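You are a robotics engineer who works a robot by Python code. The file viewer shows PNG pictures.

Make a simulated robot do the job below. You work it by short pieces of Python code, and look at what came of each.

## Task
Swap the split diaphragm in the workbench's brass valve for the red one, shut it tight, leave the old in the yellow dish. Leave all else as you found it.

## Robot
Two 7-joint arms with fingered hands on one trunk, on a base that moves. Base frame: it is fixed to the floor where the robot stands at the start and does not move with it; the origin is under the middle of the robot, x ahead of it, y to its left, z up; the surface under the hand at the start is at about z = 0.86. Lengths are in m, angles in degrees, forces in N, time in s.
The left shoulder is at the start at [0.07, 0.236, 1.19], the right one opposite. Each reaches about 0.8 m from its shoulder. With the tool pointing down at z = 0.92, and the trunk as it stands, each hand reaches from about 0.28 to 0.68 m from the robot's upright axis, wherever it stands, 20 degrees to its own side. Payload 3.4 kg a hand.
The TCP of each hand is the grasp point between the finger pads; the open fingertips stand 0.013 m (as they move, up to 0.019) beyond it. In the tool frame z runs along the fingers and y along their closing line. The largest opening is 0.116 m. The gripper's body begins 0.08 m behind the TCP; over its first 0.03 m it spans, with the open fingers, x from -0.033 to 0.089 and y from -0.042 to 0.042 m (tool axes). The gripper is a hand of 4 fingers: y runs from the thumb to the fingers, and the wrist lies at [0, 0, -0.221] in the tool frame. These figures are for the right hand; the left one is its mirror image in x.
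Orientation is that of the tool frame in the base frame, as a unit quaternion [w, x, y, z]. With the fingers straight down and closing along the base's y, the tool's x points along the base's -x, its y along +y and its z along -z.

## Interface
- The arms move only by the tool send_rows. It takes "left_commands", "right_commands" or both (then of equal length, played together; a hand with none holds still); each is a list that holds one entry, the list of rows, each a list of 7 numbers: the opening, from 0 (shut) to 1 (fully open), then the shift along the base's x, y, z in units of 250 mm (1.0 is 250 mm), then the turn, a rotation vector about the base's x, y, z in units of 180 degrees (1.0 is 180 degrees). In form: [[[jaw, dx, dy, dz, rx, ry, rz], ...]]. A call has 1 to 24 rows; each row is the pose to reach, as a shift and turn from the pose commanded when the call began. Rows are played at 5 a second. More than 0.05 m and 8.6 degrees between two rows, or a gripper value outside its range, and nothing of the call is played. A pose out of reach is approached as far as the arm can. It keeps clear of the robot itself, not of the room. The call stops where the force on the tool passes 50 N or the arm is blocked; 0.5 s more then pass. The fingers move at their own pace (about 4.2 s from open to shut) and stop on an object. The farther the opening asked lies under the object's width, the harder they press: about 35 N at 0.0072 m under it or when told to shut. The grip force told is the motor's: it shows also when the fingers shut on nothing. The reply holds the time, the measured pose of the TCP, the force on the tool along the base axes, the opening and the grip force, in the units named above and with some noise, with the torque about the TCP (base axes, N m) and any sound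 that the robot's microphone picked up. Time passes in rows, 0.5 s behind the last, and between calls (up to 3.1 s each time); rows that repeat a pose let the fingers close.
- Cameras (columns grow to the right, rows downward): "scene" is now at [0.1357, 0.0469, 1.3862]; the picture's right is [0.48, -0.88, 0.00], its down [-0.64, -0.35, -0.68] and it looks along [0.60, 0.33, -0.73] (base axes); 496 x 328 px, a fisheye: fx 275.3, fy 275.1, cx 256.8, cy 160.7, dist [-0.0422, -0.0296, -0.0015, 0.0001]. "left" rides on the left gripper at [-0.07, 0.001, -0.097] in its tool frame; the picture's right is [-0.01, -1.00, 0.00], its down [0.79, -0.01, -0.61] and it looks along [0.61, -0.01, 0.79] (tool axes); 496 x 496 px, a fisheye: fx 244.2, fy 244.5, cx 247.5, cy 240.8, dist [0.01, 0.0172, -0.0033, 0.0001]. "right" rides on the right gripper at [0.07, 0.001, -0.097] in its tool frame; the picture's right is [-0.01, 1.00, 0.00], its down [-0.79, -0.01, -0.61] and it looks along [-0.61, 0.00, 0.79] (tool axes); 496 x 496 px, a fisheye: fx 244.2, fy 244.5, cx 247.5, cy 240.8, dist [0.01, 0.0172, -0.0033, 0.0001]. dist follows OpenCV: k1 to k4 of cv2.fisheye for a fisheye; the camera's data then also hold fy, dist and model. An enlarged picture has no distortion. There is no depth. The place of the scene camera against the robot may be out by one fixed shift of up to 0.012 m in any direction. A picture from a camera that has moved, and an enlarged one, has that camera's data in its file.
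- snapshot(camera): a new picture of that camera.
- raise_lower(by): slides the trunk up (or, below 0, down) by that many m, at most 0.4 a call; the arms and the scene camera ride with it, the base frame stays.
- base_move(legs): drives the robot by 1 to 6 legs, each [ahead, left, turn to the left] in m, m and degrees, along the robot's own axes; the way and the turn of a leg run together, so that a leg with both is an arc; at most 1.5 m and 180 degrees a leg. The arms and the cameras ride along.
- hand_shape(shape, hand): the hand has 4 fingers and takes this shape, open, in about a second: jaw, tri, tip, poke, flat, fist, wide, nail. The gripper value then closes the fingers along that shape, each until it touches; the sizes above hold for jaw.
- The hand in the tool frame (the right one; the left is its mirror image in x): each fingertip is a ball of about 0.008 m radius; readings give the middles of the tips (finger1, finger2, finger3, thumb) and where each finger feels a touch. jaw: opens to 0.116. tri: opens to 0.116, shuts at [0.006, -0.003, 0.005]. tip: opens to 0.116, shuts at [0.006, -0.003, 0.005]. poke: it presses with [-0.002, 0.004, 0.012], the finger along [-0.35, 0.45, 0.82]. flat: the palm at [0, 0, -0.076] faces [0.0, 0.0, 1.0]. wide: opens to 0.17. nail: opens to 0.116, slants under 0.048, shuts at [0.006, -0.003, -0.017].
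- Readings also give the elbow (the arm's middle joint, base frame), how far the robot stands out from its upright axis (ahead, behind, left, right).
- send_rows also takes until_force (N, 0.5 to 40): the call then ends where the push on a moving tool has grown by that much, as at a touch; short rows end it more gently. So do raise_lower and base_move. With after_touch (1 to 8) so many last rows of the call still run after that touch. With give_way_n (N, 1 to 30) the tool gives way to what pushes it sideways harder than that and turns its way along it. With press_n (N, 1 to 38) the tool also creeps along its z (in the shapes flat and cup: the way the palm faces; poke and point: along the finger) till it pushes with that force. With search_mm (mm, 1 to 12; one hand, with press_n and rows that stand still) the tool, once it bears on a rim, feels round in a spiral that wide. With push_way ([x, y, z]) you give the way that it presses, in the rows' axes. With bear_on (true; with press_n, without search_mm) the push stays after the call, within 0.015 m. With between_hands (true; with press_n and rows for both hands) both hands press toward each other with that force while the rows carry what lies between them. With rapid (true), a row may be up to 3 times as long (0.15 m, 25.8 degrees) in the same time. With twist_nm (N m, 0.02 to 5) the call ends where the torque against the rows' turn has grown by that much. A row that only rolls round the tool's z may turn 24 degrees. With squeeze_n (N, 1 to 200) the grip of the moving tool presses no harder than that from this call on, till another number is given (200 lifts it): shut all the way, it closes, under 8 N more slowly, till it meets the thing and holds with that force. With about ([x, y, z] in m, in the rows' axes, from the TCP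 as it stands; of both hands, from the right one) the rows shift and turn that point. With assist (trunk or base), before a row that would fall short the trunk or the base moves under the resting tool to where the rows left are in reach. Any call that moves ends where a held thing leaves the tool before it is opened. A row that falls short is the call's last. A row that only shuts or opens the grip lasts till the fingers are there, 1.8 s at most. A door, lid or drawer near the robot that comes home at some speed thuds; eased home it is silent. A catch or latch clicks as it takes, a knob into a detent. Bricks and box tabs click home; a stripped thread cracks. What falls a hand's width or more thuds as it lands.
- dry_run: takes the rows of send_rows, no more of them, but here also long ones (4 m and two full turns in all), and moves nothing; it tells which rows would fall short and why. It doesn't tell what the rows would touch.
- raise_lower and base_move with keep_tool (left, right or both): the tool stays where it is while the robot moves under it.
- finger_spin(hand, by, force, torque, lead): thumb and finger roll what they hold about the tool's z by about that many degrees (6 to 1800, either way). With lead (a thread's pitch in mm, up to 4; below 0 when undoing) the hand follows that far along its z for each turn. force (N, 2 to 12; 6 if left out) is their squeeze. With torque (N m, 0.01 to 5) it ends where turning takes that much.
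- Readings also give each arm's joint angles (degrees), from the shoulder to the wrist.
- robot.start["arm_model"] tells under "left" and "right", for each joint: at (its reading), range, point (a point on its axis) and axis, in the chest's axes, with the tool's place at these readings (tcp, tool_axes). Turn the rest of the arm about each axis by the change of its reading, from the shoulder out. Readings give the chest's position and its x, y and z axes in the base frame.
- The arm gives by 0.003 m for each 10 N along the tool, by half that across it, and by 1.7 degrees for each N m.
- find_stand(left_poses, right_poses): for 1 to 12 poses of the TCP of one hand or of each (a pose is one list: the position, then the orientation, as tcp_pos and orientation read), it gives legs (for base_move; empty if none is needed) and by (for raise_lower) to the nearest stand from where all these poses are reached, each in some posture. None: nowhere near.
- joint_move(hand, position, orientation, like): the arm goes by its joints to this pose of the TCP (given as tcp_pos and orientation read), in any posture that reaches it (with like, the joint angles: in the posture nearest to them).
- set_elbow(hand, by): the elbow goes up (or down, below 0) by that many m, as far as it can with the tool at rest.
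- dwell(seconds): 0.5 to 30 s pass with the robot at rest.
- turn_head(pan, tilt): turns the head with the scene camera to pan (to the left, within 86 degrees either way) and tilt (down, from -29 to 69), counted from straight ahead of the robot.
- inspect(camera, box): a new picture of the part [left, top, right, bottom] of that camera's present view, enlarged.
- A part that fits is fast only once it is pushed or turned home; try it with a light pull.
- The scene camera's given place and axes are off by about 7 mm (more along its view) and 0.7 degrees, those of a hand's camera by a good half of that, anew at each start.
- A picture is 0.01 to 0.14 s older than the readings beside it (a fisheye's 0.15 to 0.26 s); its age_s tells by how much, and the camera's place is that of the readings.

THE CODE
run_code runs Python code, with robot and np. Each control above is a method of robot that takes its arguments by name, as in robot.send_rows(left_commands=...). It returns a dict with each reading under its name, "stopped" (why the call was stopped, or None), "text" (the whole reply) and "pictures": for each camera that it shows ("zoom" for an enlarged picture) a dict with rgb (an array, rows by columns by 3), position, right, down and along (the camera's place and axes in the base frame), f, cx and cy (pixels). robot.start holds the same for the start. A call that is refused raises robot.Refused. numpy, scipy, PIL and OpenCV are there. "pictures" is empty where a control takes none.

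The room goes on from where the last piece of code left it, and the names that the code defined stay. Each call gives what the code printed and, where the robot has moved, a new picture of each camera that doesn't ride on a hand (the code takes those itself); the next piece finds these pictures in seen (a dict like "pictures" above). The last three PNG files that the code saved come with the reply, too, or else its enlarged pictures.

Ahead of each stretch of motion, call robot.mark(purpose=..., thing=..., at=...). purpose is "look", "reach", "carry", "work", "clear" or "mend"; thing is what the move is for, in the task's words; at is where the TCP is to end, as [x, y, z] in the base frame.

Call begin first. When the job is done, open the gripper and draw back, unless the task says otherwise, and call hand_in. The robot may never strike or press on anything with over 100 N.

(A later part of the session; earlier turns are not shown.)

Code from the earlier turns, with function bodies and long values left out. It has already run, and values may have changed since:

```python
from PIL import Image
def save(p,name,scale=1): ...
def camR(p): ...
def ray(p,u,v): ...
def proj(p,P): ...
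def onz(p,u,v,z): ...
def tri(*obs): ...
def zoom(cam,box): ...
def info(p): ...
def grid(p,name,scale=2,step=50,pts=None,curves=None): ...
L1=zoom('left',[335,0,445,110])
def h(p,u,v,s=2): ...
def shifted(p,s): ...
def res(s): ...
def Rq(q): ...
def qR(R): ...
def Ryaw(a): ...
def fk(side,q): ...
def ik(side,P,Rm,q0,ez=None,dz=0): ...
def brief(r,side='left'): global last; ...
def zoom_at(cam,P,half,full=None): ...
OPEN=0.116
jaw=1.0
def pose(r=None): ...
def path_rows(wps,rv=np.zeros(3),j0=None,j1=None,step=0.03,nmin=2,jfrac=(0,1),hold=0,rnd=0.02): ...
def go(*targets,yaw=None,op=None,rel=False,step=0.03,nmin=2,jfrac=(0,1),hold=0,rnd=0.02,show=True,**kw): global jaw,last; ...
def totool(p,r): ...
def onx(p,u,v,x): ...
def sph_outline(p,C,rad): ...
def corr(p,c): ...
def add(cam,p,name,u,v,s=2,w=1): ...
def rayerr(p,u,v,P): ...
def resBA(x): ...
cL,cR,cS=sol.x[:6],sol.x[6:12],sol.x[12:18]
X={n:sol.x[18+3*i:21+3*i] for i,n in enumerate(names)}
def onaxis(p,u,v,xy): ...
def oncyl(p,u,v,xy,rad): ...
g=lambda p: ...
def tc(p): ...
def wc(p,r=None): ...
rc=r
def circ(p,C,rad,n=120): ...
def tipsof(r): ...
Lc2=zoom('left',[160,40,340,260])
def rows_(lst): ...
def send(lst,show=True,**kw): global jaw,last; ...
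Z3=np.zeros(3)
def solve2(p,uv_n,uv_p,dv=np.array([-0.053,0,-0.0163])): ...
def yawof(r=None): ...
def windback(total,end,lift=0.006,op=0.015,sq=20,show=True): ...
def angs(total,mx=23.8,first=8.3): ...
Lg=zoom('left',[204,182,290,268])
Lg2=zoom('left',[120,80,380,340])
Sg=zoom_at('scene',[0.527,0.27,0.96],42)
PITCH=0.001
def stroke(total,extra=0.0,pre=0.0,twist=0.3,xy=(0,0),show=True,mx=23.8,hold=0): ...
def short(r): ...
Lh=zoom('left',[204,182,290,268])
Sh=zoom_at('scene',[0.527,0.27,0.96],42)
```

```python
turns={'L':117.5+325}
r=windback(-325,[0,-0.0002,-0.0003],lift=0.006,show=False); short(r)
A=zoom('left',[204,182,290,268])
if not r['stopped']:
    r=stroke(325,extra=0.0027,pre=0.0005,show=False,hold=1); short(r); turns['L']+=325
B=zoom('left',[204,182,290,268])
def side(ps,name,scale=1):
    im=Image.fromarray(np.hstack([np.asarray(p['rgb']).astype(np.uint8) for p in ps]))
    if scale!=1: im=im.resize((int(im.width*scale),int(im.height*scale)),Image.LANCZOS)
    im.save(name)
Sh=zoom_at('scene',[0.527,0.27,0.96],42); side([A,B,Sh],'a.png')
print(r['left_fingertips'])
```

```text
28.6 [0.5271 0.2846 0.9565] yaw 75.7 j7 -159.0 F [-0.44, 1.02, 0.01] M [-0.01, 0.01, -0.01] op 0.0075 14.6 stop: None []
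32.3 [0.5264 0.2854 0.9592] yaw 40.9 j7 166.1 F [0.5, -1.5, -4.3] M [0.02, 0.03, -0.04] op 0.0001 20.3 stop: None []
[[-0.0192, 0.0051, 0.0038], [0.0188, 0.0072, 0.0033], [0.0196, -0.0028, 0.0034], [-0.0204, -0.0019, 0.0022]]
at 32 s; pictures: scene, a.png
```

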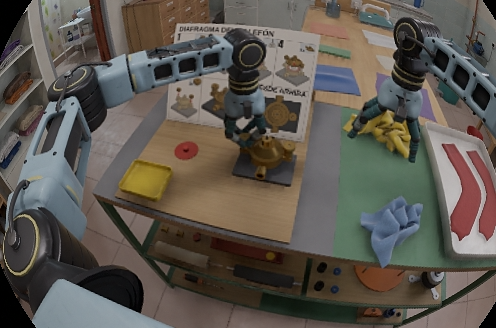

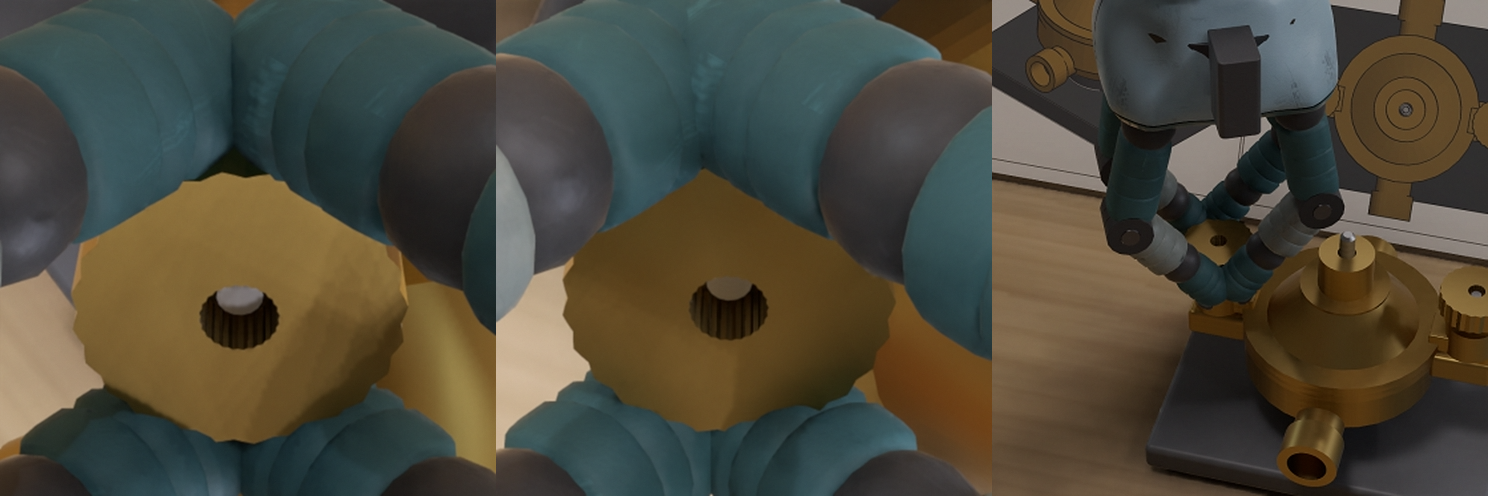

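```python
def Fz(r): return r.get('left_mean force',r['left_force'])[2]
def undo_loop(key,n):
    ims=[]
    for i in range(n):
        r=windback(-325,[0,0,-0.0032],lift=0.0045,show=False); short(r)
        if r['stopped']: break
        r=stroke(325,extra=0.0027,pre=0.0005,show=False,hold=1); short(r); turns[key]+=325
        ims.append(zoom('left',[204,182,290,268]))
        if r['stopped'] or Fz(r)>-1.8: break
    return ims
ims=undo_loop('L',2)
Sh=zoom_at('scene',[0.527,0.27,0.96],42); side(ims+[Sh],'a.png'); print(turns)
```

```text
37.5 [0.5256 0.2858 0.9577] yaw 75.8 j7 -159.0 F [-1.06, -1.74, 0.6] M [-0.04, 0.01, 0.01] op 0.0031 20.2 stop: None []
41.3 [0.5275 0.2847 0.9605] yaw 41.0 j7 166.1 F [-0.3, 1.0, -1.4] M [0.02, -0.01, -0.03] op 0.0 19.9 stop: None []
{'L': 1092.5}
at 41 s; pictures: scene, a.png
```

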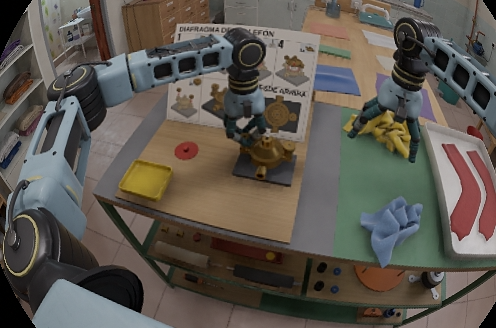

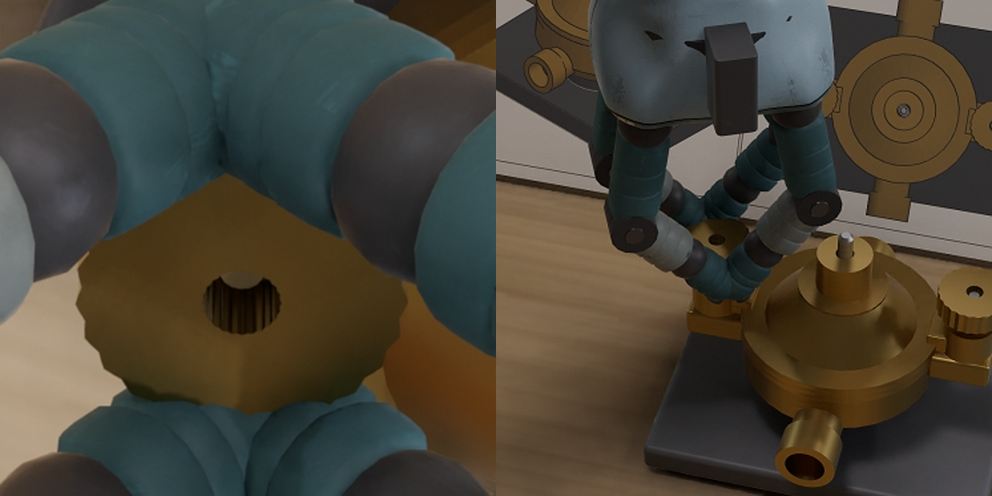

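```python
NB=[204,182,290,268]
r=windback(-325,[0,0,-0.0056],lift=0.004,show=False); short(r)
A=zoom('left',NB)
if not r['stopped']:
    r=stroke(325,extra=0.0027,pre=0.0003,show=False,hold=1); short(r); turns['L']+=325
B=zoom('left',NB)
Sh=zoom_at('scene',[0.527,0.27,0.96],42); side([A,B,Sh],'a.png')
print(r['left_fingertips'],r.get('left_touch'))
```

```text
46.8 [0.5262 0.2847 0.9564] yaw 76.0 j7 -159.1 F [-1.18, -0.54, 0.97] M [0.01, 0.0, -0.01] op 0.0034 16.4 stop: None []
50.6 [0.5275 0.285  0.9585] yaw 41.0 j7 166.3 F [0.0, 1.4, -2.2] M [0.05, -0.05, 0.0] op 0.0 19.8 stop: None []
[[-0.0186, 0.0008, 0.0019], [0.0194, 0.007, 0.0045], [0.0184, -0.0002, 0.0013], [-0.0189, -0.005, 0.0027]] None
at 51 s; pictures: scene, a.png
```

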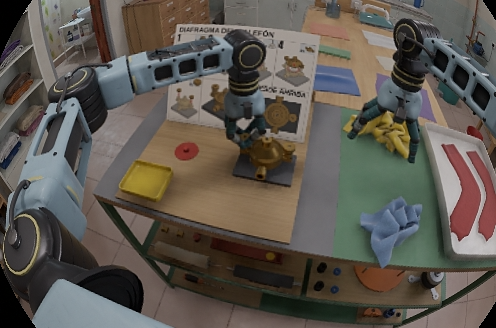

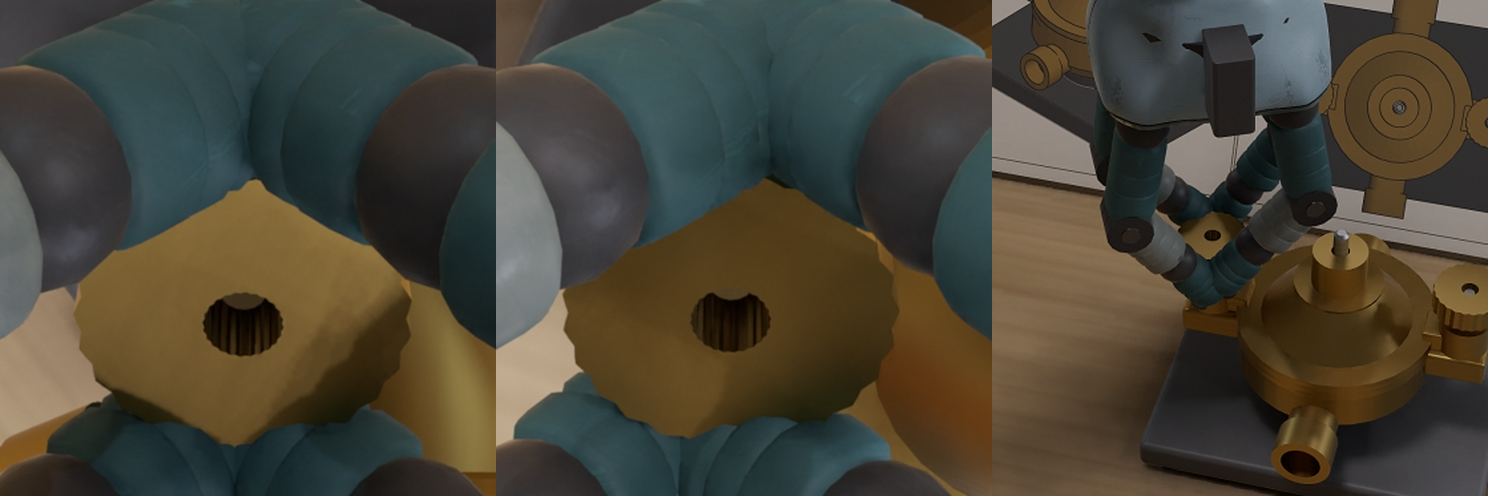

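```python
r=send([(0,[0,0,0.0015],Z3),(0,[0,0,0.003],Z3)],show=False); short(r)
C=zoom('left',NB); Sh=zoom_at('scene',[0.527,0.27,0.96],42); side([B,C,Sh],'a.png')
```

```text
51.4 [0.5265 0.2839 0.9598] yaw 41.0 j7 166.3 F [0.3, -1.3, -9.3] M [0.03, -0.06, -0.03] op 0.0 20.4 stop: None []
at 51 s; pictures: scene, a.png
```

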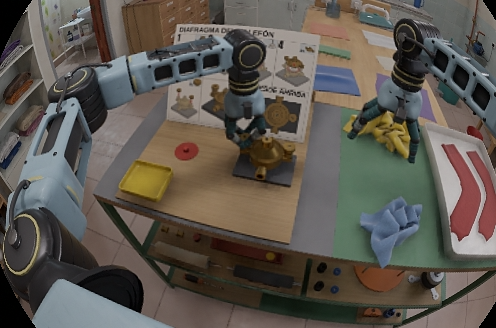

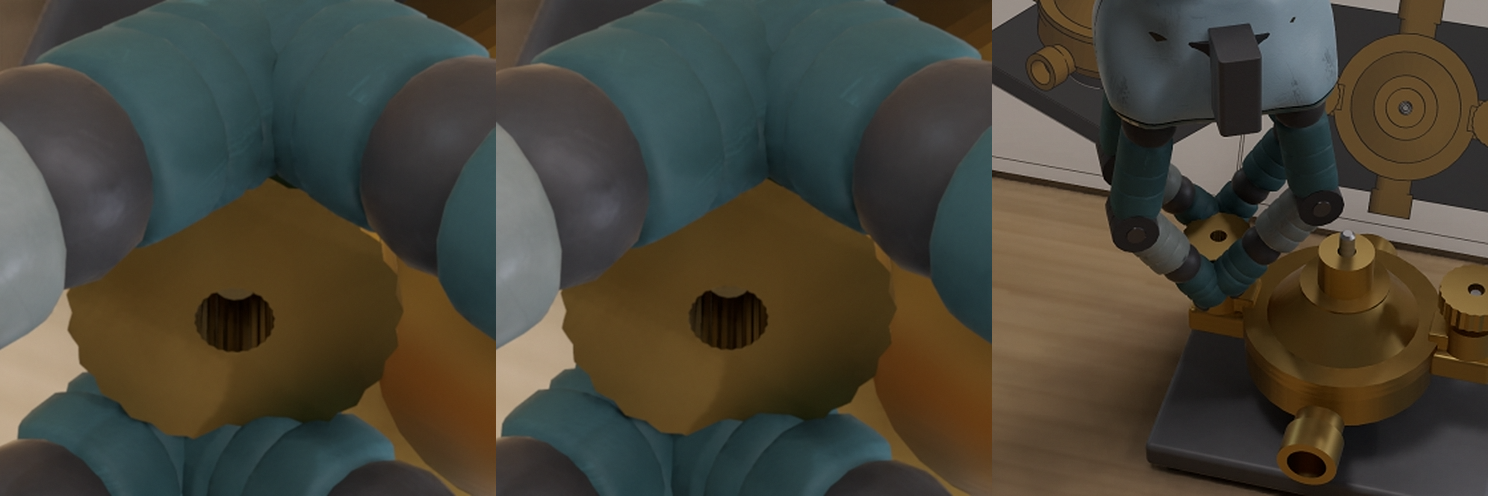

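```python
off=0.006
def undo_loop(key,n,xy=(0,0)):
    global off
    ims=[]
    for i in range(n):
        r=windback(-325,[xy[0],xy[1],-off],lift=0.007-off,show=False); short(r); off=0; xy=(0,0)
        if r['stopped']: break
        r=stroke(325,extra=0.004,pre=0.0003,show=False,hold=1); short(r); turns[key]+=325; off=0.0043
        ims.append(zoom('left',NB))
        if r['stopped'] or Fz(r)>-2.2: break
    return ims
ims=undo_loop('L',3)
Sh=zoom_at('scene',[0.527,0.27,0.96],42); side(ims+[Sh],'a.png'); print(turns)
```

```text
59.6 [0.5261 0.2848 0.9567] yaw 76.0 j7 -158.8 F [0.31, -0.69, -0.32] M [-0.02, -0.03, 0.0] op 0.0 20.0 stop: None []
63.9 [0.5267 0.2853 0.961 ] yaw 41.0 j7 166.1 F [1.1, 0.5, -0.1] M [-0.01, -0.02, -0.01] op 0.0 20.1 stop: None []
{'L': 1742.5}
at 64 s; pictures: scene, a.png
```

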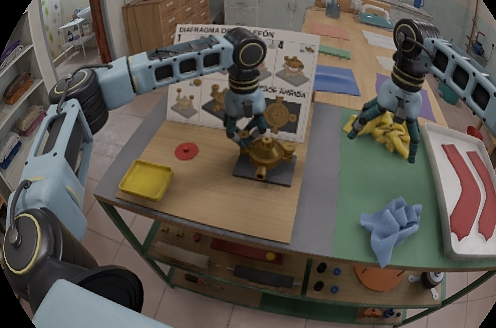

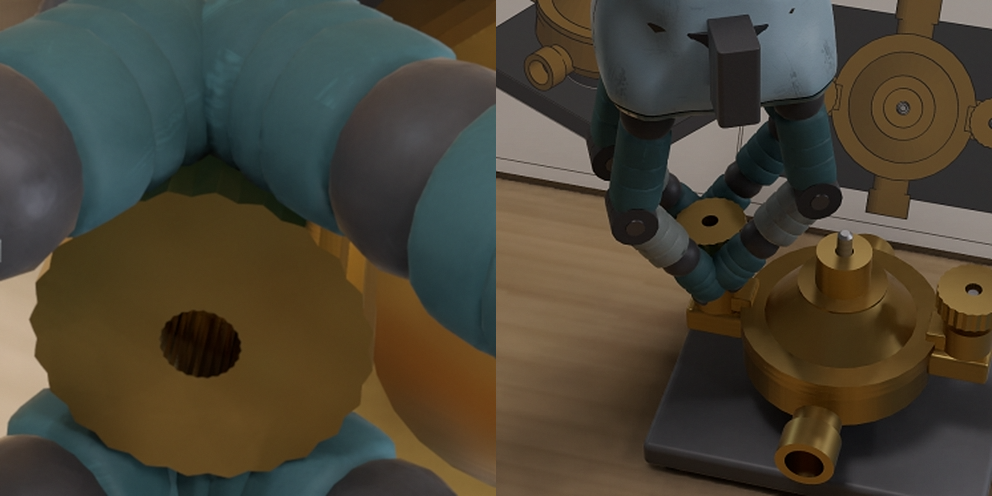

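```python
brief(last)
Lk=zoom('left',[198,180,290,272]); grid(Lk,'a.png'); rk=last
Sk=zoom_at('scene',[0.527,0.286,0.96],20); grid(Sk,'b.png')
Rk=zoom('right',[446,130,496,180]); grid(Rk,'c.png')
```

```text
clock: 63.9
left_tcp_pos: [0.5267, 0.2853, 0.961]
left_orientation: [-0.003, -0.35, 0.937, -0.001]
left_force: [1.1, 0.5, -0.1]
left_moment: [-0.01, -0.02, -0.01]
left_opening: 0.0
left_finger_force: 20.1
left_shape: tip
left_fingertips: [[-0.0195, 0.0072, 0.0032], [0.0187, 0.0078, 0.0061], [0.0194, -0.0008, 0.0014], [-0.0188, -0.003, 0.0025]]
left_joint angles: [88.9, 52.6, -89.6, 87.8, 89.6, -89.5, 166.1]
left_elbow: [0.257, 0.4368, 1.1856]
left joints allow a turn about the tool's z of: [330.0, 0.0]
robot x, y, heading: [0.0019, 0.001, -0.1]
chest position: [0.0045, 0.0008, 1.1921]
at 64 s; pictures: a.png, b.png, c.png
```

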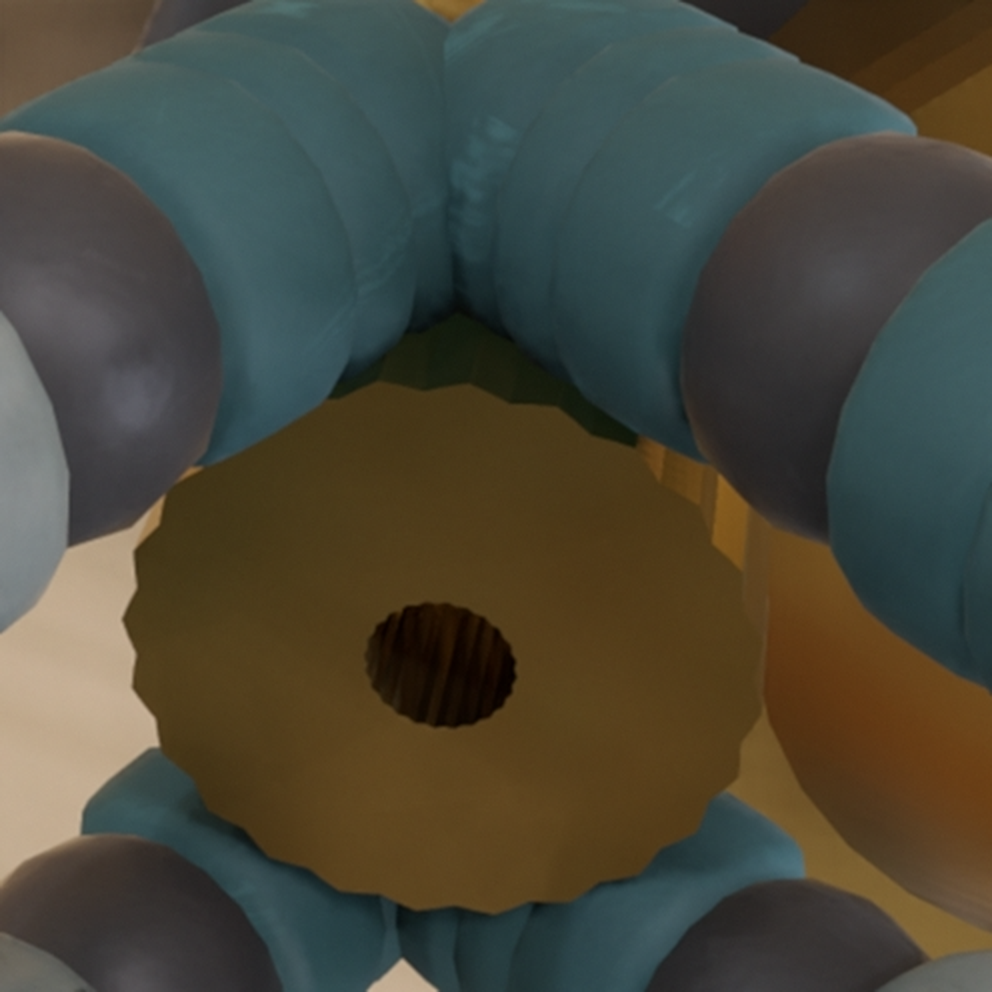

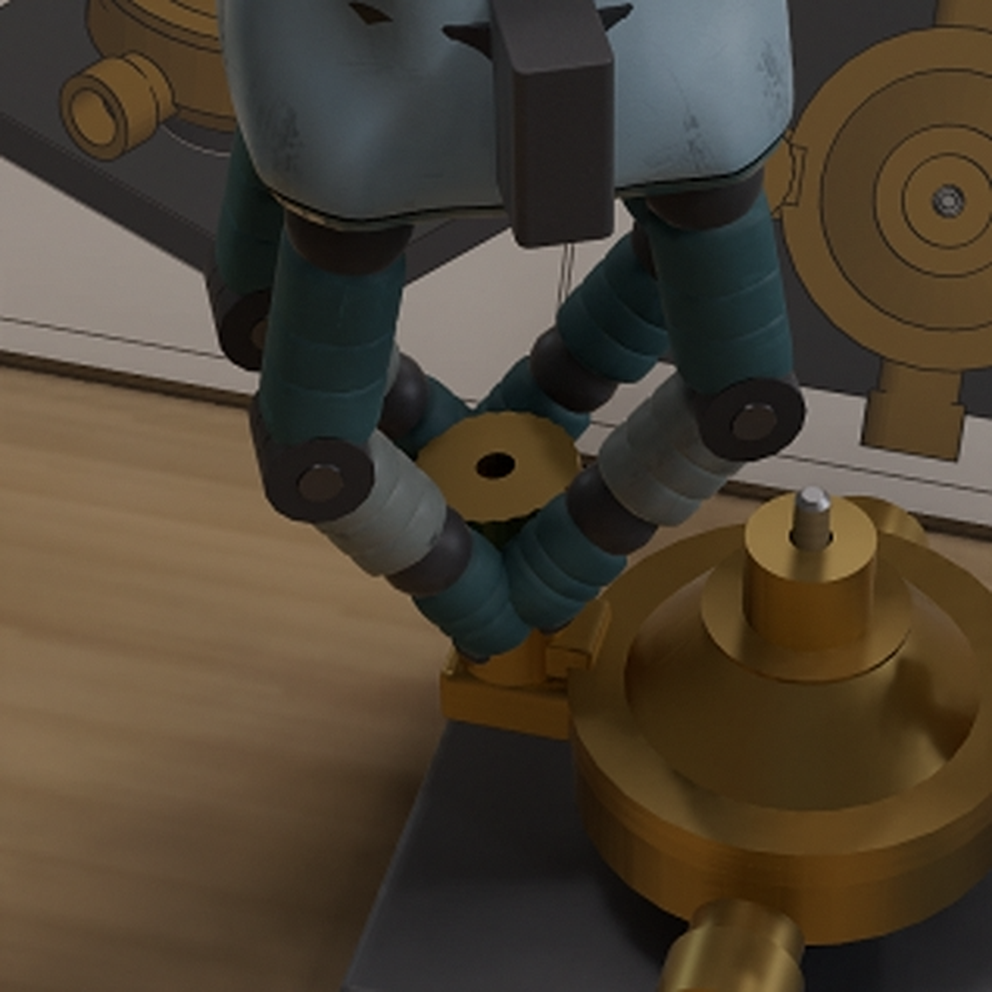

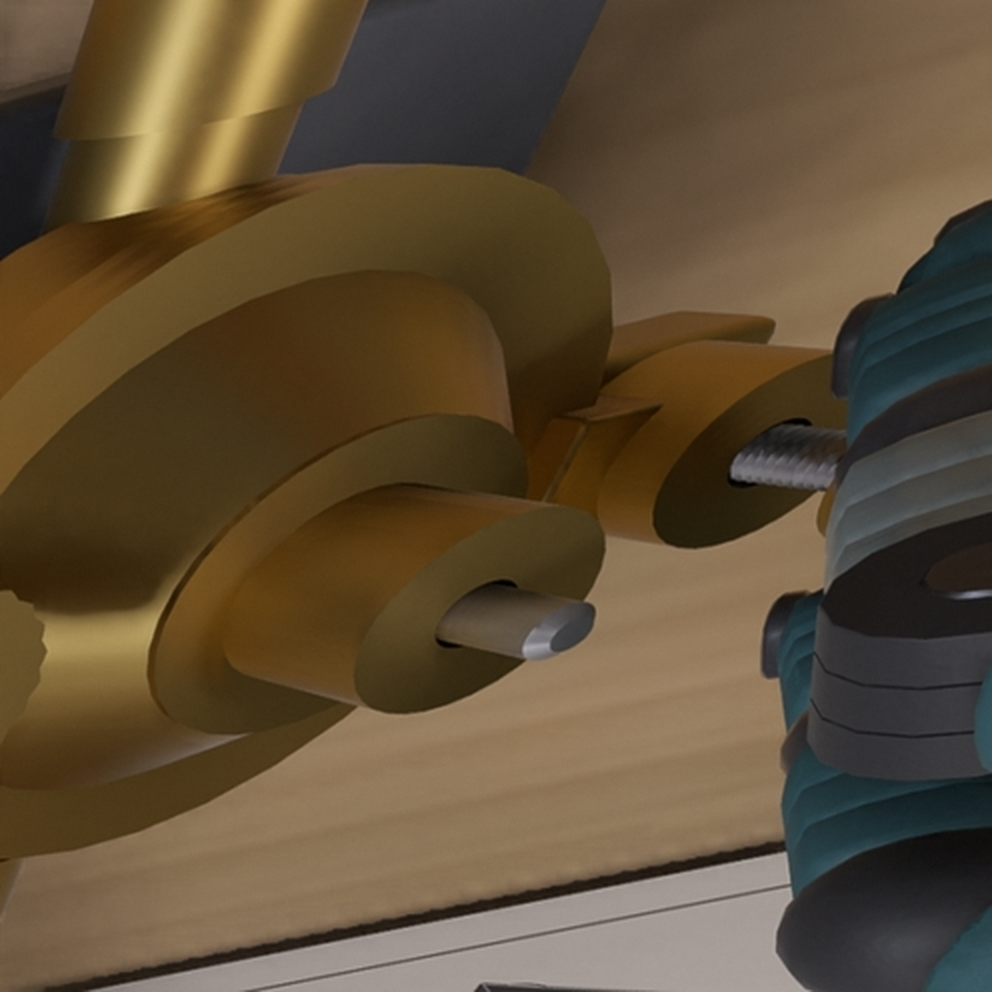

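```python
C0=np.array([0.5402,0.2340,0]); TH=np.radians(14.0)
U=np.array([np.cos(TH),np.sin(TH),0]);V=np.array([-np.sin(TH),np.cos(TH),0])
def W(u,v,z): return C0+u*U+v*V+[0,0,z]
def UV(P): return np.array([(P-C0)@U,(P-C0)@V,P[2]])
print('port end',UV(onz(*h(wc(Lc2,rc),940,400),0.907)),'lug top',onaxis(*h(corr(Rk,cR),769,452),X['nutL']),'pin top',onaxis(*h(corr(Rk,cR),568,628),X['pin']))
parkL=W(-0.142,0.005,0.89); parkR=W(-0.142,-0.06,0.89); print(parkL,parkR)
robot.mark(purpose='carry',thing='left thumb nut of the brass valve',at=[float(parkL[0]),float(parkL[1]),0.879])
r=send([(0,[0,0,0.005],Z3),(0,[0,0,0.012],Z3),(0,[0,0,0.02],Z3)],show=False); short(r)
A=zoom('left',NB)
if not r['stopped'] and abs(Fz(r))<2:
    r=go(W(-0.13,0.01,0.985),parkL,yaw=-108,rnd=0.05)
B=zoom('left',NB); Sh=zoom_at('scene',parkL,42); side([A,B,Sh],'a.png')
```

```text
port end [-0.0656 -0.0009  0.907 ] lug top (np.float64(0.9378630404143471), np.float64(1.2904465011026405e-05)) pin top (np.float64(0.9708426060203027), np.float64(0.0005851125339715148))
[0.4012 0.2045 0.89  ] [0.4169 0.1414 0.89  ]
65.0 [0.5264 0.2844 0.9831] yaw 41.0 j7 166.1 F [0.1, -0.9, -0.3] M [-0.02, -0.01, -0.02] op 0.0 20.3 stop: None []
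clock: 70.3
left_tcp_pos: [0.4, 0.2051, 0.8894]
left_orientation: [0.001, 0.809, 0.587, -0.001]
left_force: [0.4, -1.3, -0.9]
left_moment: [-0.01, 0.02, -0.01]
left_opening: 0.0
left_finger_force: 20.3
left_shape: tip
left_fingertips: [[-0.0194, 0.009, 0.0051], [0.0187, 0.0078, 0.0061], [0.0193, -0.0006, 0.0001], [-0.019, 0.001, 0.0009]]
left_joint angles: [81.9, 59.2, -96.0, 120.4, 79.7, -80.9, 44.2]
left_elbow: [0.2294, 0.4542, 1.1653]
left joints allow a turn about the tool's z of: [210.0, -130.0]
robot x, y, heading: [0.0019, 0.001, -0.1]
chest position: [0.0031, 0.0023, 1.1902]
at 70 s; pictures: scene, a.png
```

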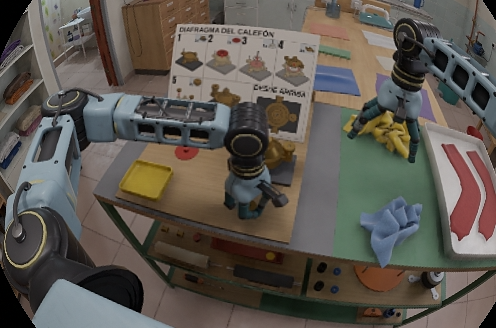

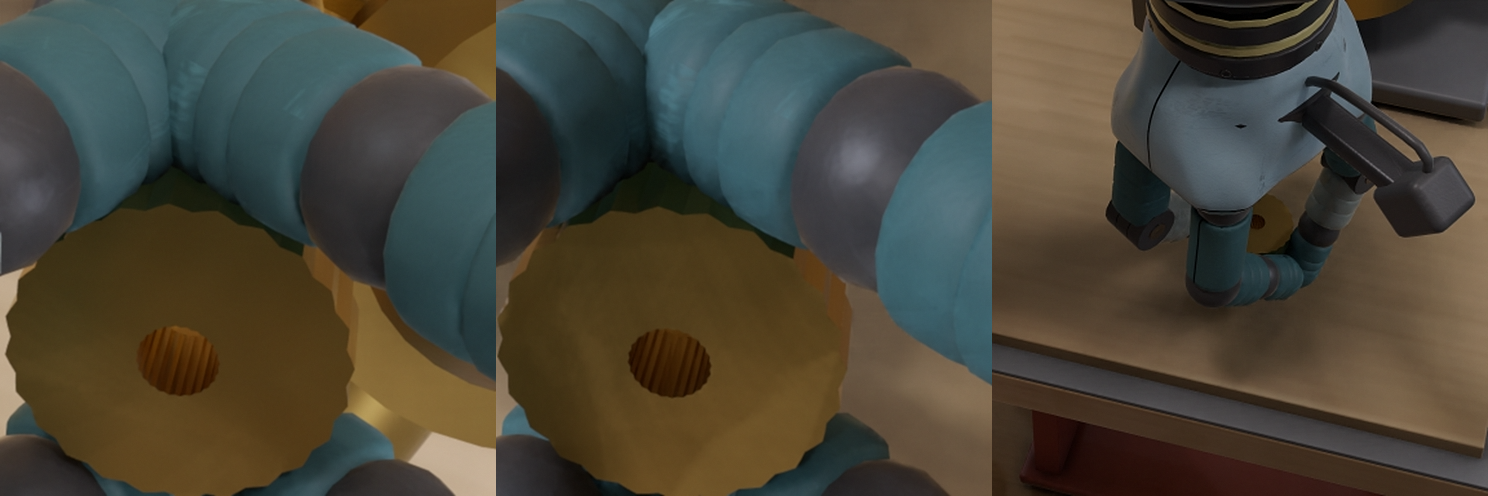

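```python
def down(dist,f=2.5,step=0.003,j=None,xy=(0,0),show=False):
    j=jaw if j is None else j
    n=int(np.ceil(dist/step))
    r=send([(j,[xy[0]*min(1,i/2),xy[1]*min(1,i/2),-dist*i/n],Z3) for i in range(1,n+1)],until_force=f,show=show)
    if not show: short(r)
    return r
r=down(0.02,show=True)
B=zoom('left',[190,170,300,280]); Sh=zoom_at('scene',parkL,30); side([B,Sh],'a.png',1.5)
```

```text
clock: 71.6
left_tcp_pos: [0.4006, 0.2059, 0.8839]
left_orientation: [0.001, 0.809, 0.587, 0.0]
left_force: [0.0, 0.3, 0.3]
left_moment: [0.0, -0.03, -0.05]
left_opening: 0.0
left_finger_force: 20.2
left_shape: tip
left_fingertips: [[-0.0194, 0.009, 0.0051], [0.0187, 0.0078, 0.0061], [0.0193, -0.0006, 0.0001], [-0.019, 0.001, 0.0009]]
left_joint angles: [82.4, 58.7, -97.7, 119.7, 79.3, -79.6, 44.3]
left_elbow: [0.2331, 0.4554, 1.1635]
left joints allow a turn about the tool's z of: [210.0, -130.0]
robot x, y, heading: [0.0019, 0.001, -0.1]
chest position: [0.0033, 0.001, 1.192]
stopped in row 4 (left hand): the force on the tool changed by as much as was asked; the commanded pose now lies on the row's line, as far along as the tool got
STOPPED: stopped in row 4 (left hand): the force on the tool changed by as much as was asked; the commanded pose now lies on the row's line, as far along as the tool got
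at 72 s; pictures: scene, a.png
```

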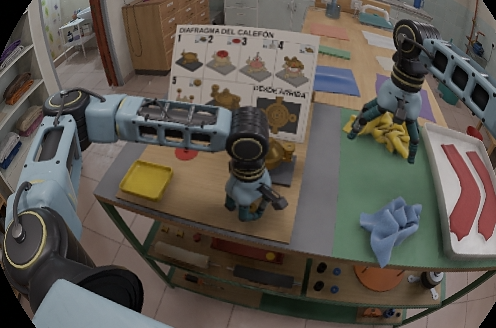

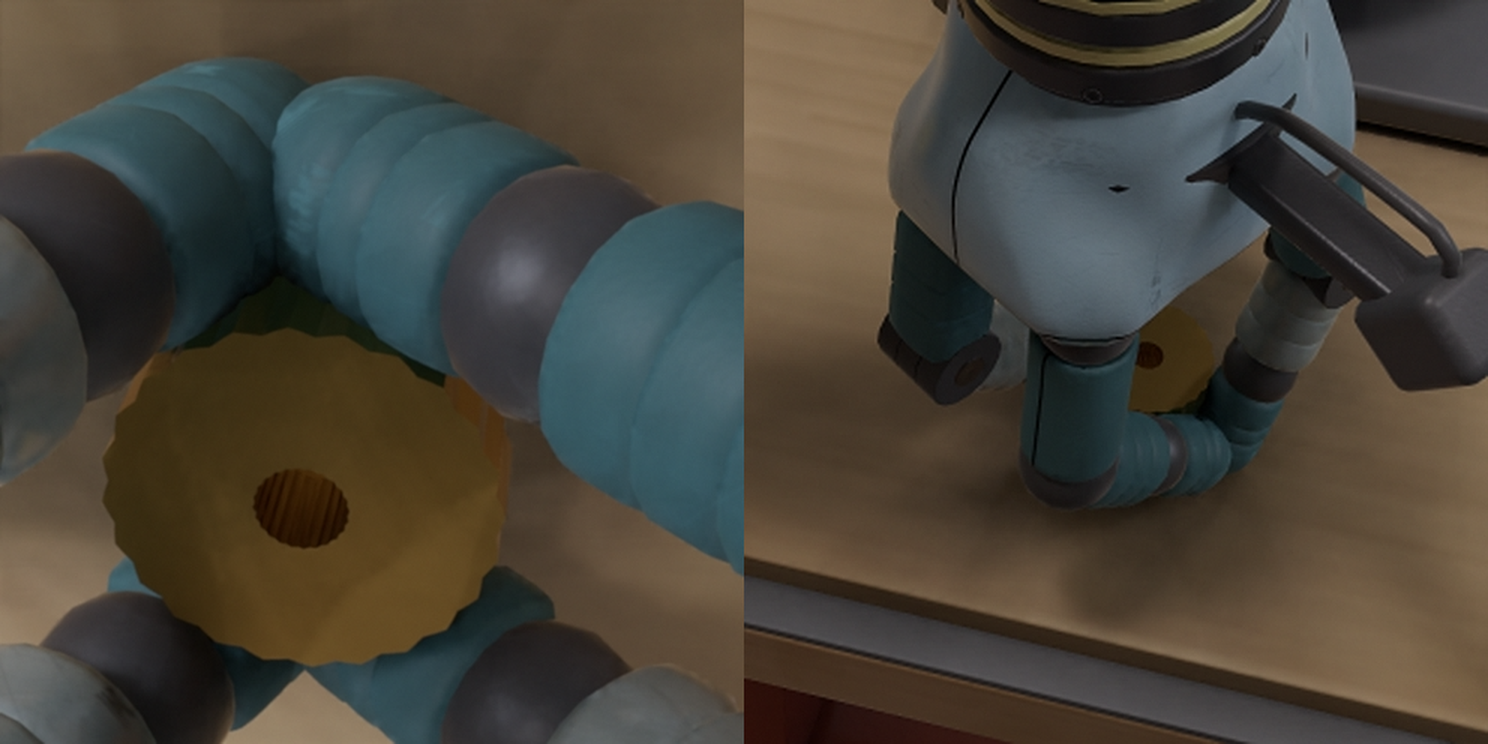

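```python
Lm=robot.snapshot(camera='left')['pictures']['left']; rm=last; grid(Lm,'a.png')
Lm1=zoom_at('left',X['bfr'],42,Lm); grid(Lm1,'b.png',pts=[proj(wc(Lm1),onz(*h(wc(L1,robot.start),381,906),z)) for z in (0.86,0.865,0.87)])
Rm1=zoom_at('right',X['bfr'],42); grid(Rm1,'c.png')
```

```text
at 72 s; pictures: a.png, b.png, c.png
```

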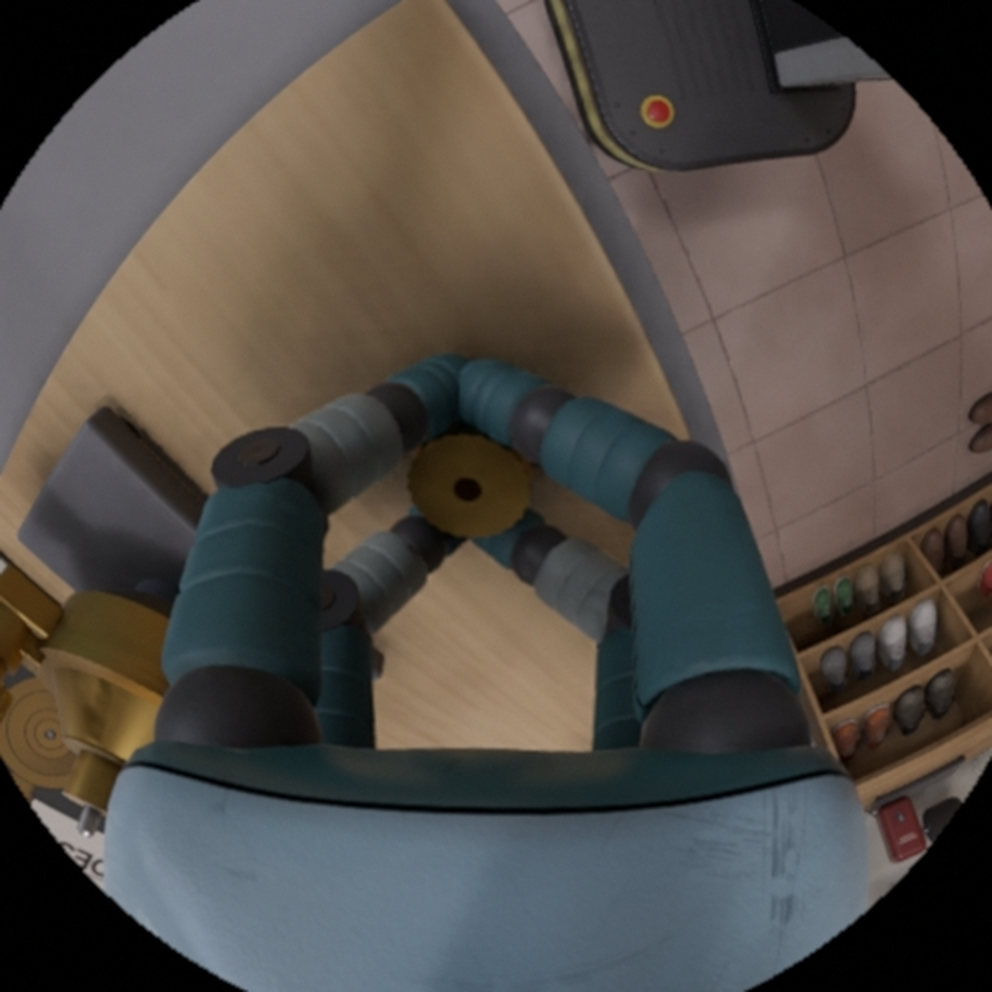

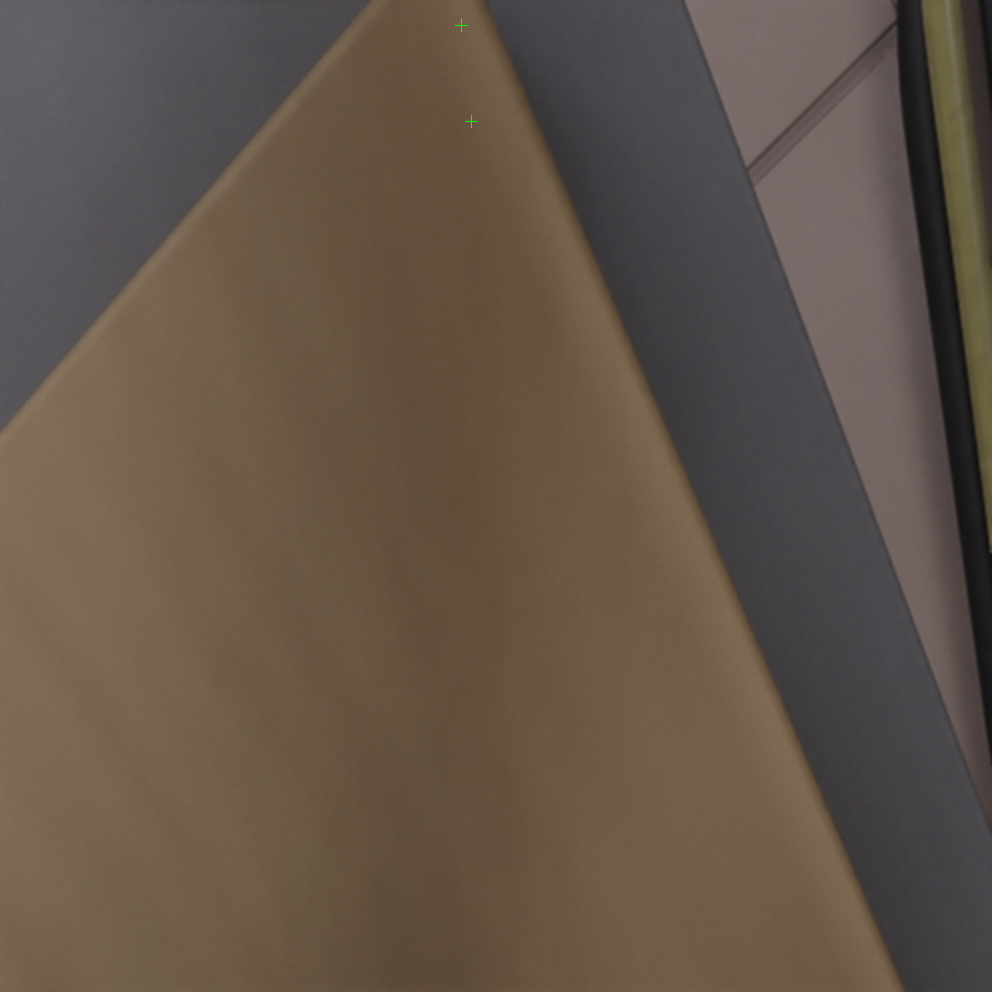

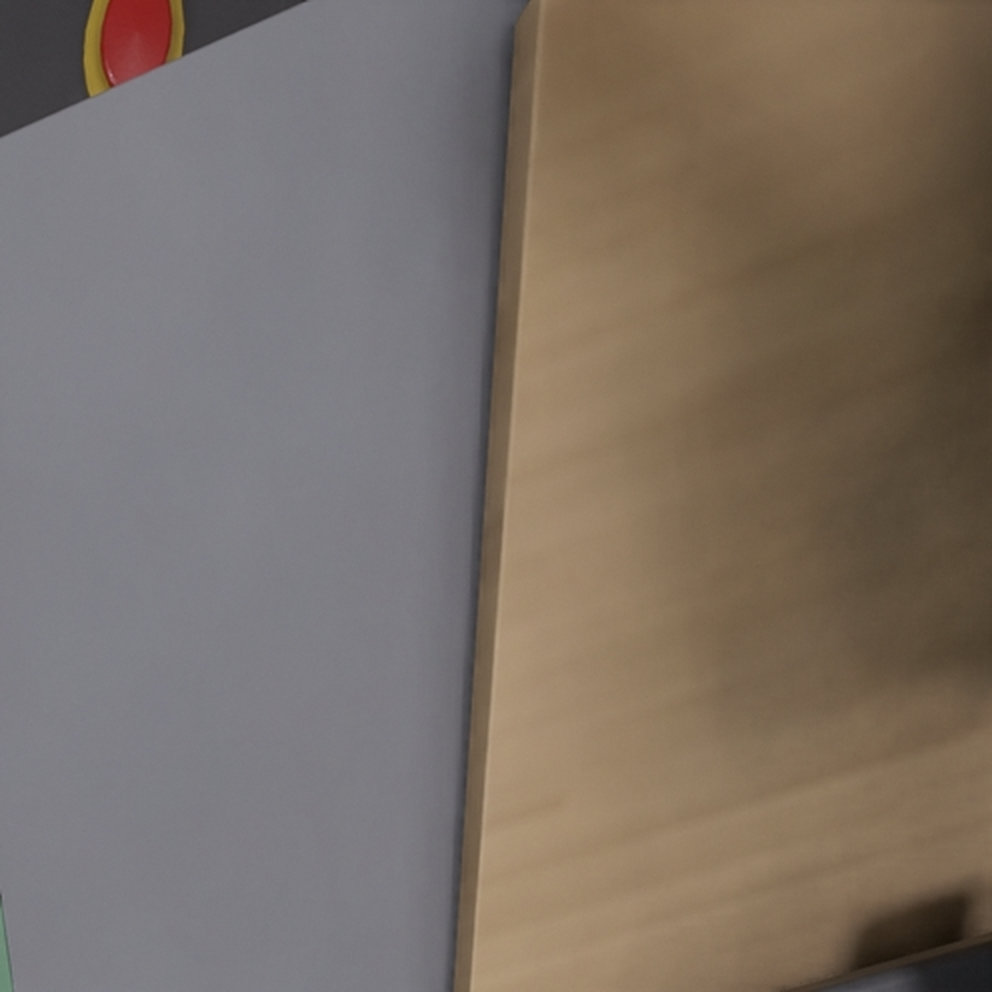

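```python
r=down(0.014,f=4,step=0.002,show=True)
B=zoom('left',[190,170,300,280]); Sh=zoom_at('scene',parkL,30); side([B,Sh],'a.png',1.5)
```

```text
clock: 72.8
left_tcp_pos: [0.4007, 0.2059, 0.8839]
left_orientation: [0.001, 0.809, 0.587, 0.0]
left_force: [0.1, 0.8, -0.6]
left_moment: [-0.03, -0.01, 0.02]
left_opening: 0.0
left_finger_force: 21.0
left_shape: tip
left_fingertips: [[-0.0194, 0.009, 0.0051], [0.0187, 0.0078, 0.0061], [0.0193, -0.0006, 0.0001], [-0.019, 0.001, 0.0009]]
left_joint angles: [82.2, 58.7, -97.5, 119.7, 79.3, -79.7, 44.3]
left_elbow: [0.2334, 0.4543, 1.1649]
left joints allow a turn about the tool's z of: [210.0, -130.0]
robot x, y, heading: [0.0019, 0.001, -0.1]
chest position: [0.0032, 0.001, 1.192]
stopped in row 3 (left hand): the force on the tool changed by as much as was asked; the commanded pose now lies on the row's line, as far along as the tool got
STOPPED: stopped in row 3 (left hand): the force on the tool changed by as much as was asked; the commanded pose now lies on the row's line, as far along as the tool got
at 73 s; pictures: scene, a.png
```

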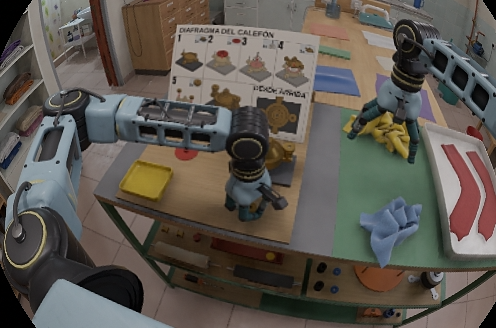

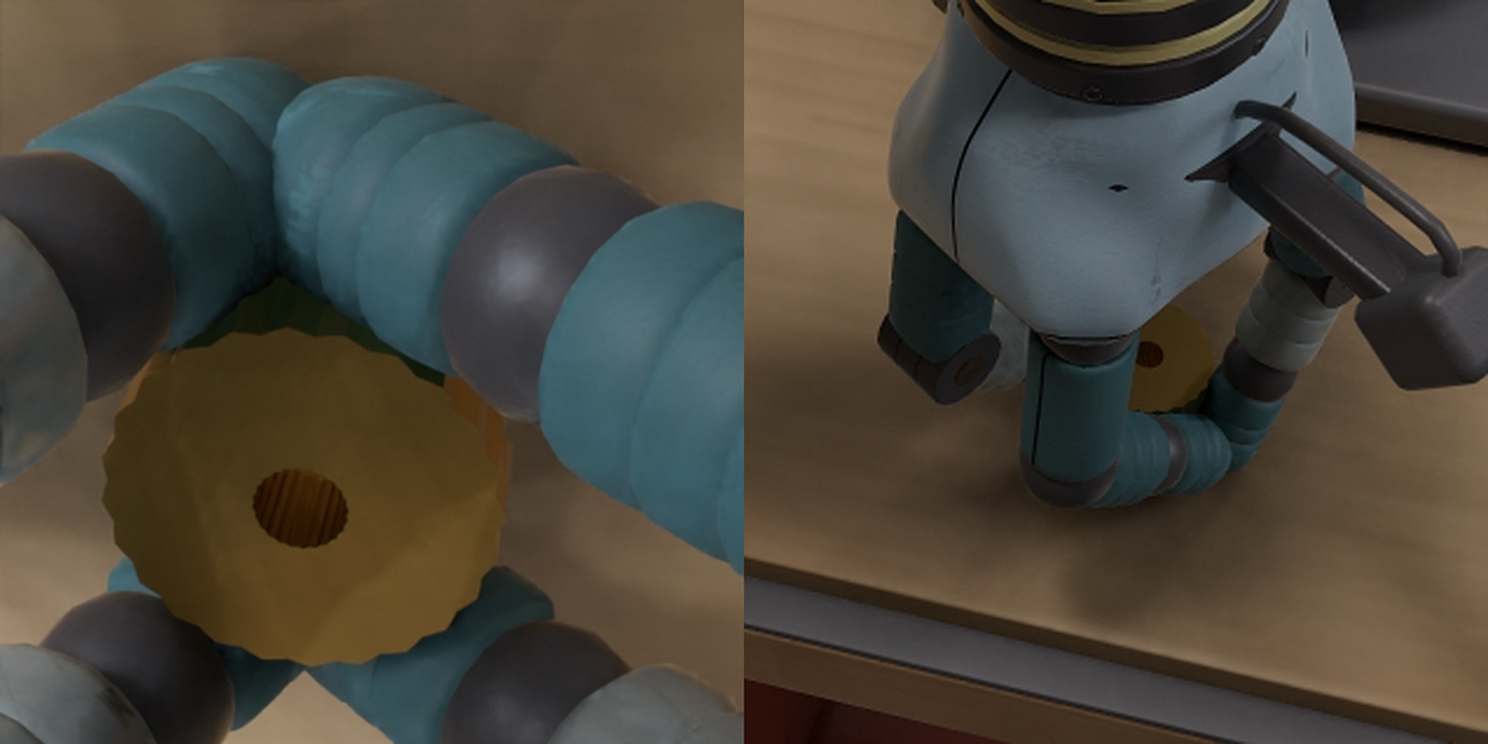

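```python
robot.mark(purpose='clear',thing='left thumb nut of the brass valve',at=[0.4007,0.2059,0.905])
r=send([(0.008/OPEN,Z3,Z3),(0.014/OPEN,Z3,Z3),(0.02/OPEN,[0,0,0.0005],Z3),(0.024/OPEN,[0,0,0.002],Z3)])
Ln=zoom('left',[190,160,310,280]); rn=r; grid(Ln,'a.png'); Sh=zoom_at('scene',parkL,30); grid(Sh,'b.png')
```

```text
clock: 74.8
left_tcp_pos: [0.4003, 0.2053, 0.8867]
left_orientation: [0.001, 0.809, 0.587, -0.001]
left_force: [0.3, 0.2, -1.0]
left_moment: [0.0, -0.01, 0.03]
left_opening: 0.0195
left_finger_force: 13.8
left_shape: tip
left_fingertips: [[-0.0184, 0.0069, 0.0002], [0.0187, 0.0069, -0.0006], [0.0196, -0.0111, 0.0017], [-0.019, -0.0128, 0.0023]]
left_touch: [-, -, [0.0129, -0.0122, -0.0033], [-0.0131, -0.0109, -0.0006]]
left_joint angles: [82.4, 58.7, -97.3, 119.8, 79.5, -79.9, 44.3]
left_elbow: [0.233, 0.453, 1.1672]
left joints allow a turn about the tool's z of: [210.0, -130.0]
robot x, y, heading: [0.0019, 0.001, -0.1]
chest position: [0.0031, 0.0009, 1.1921]
at 75 s; pictures: scene, a.png, b.png
```

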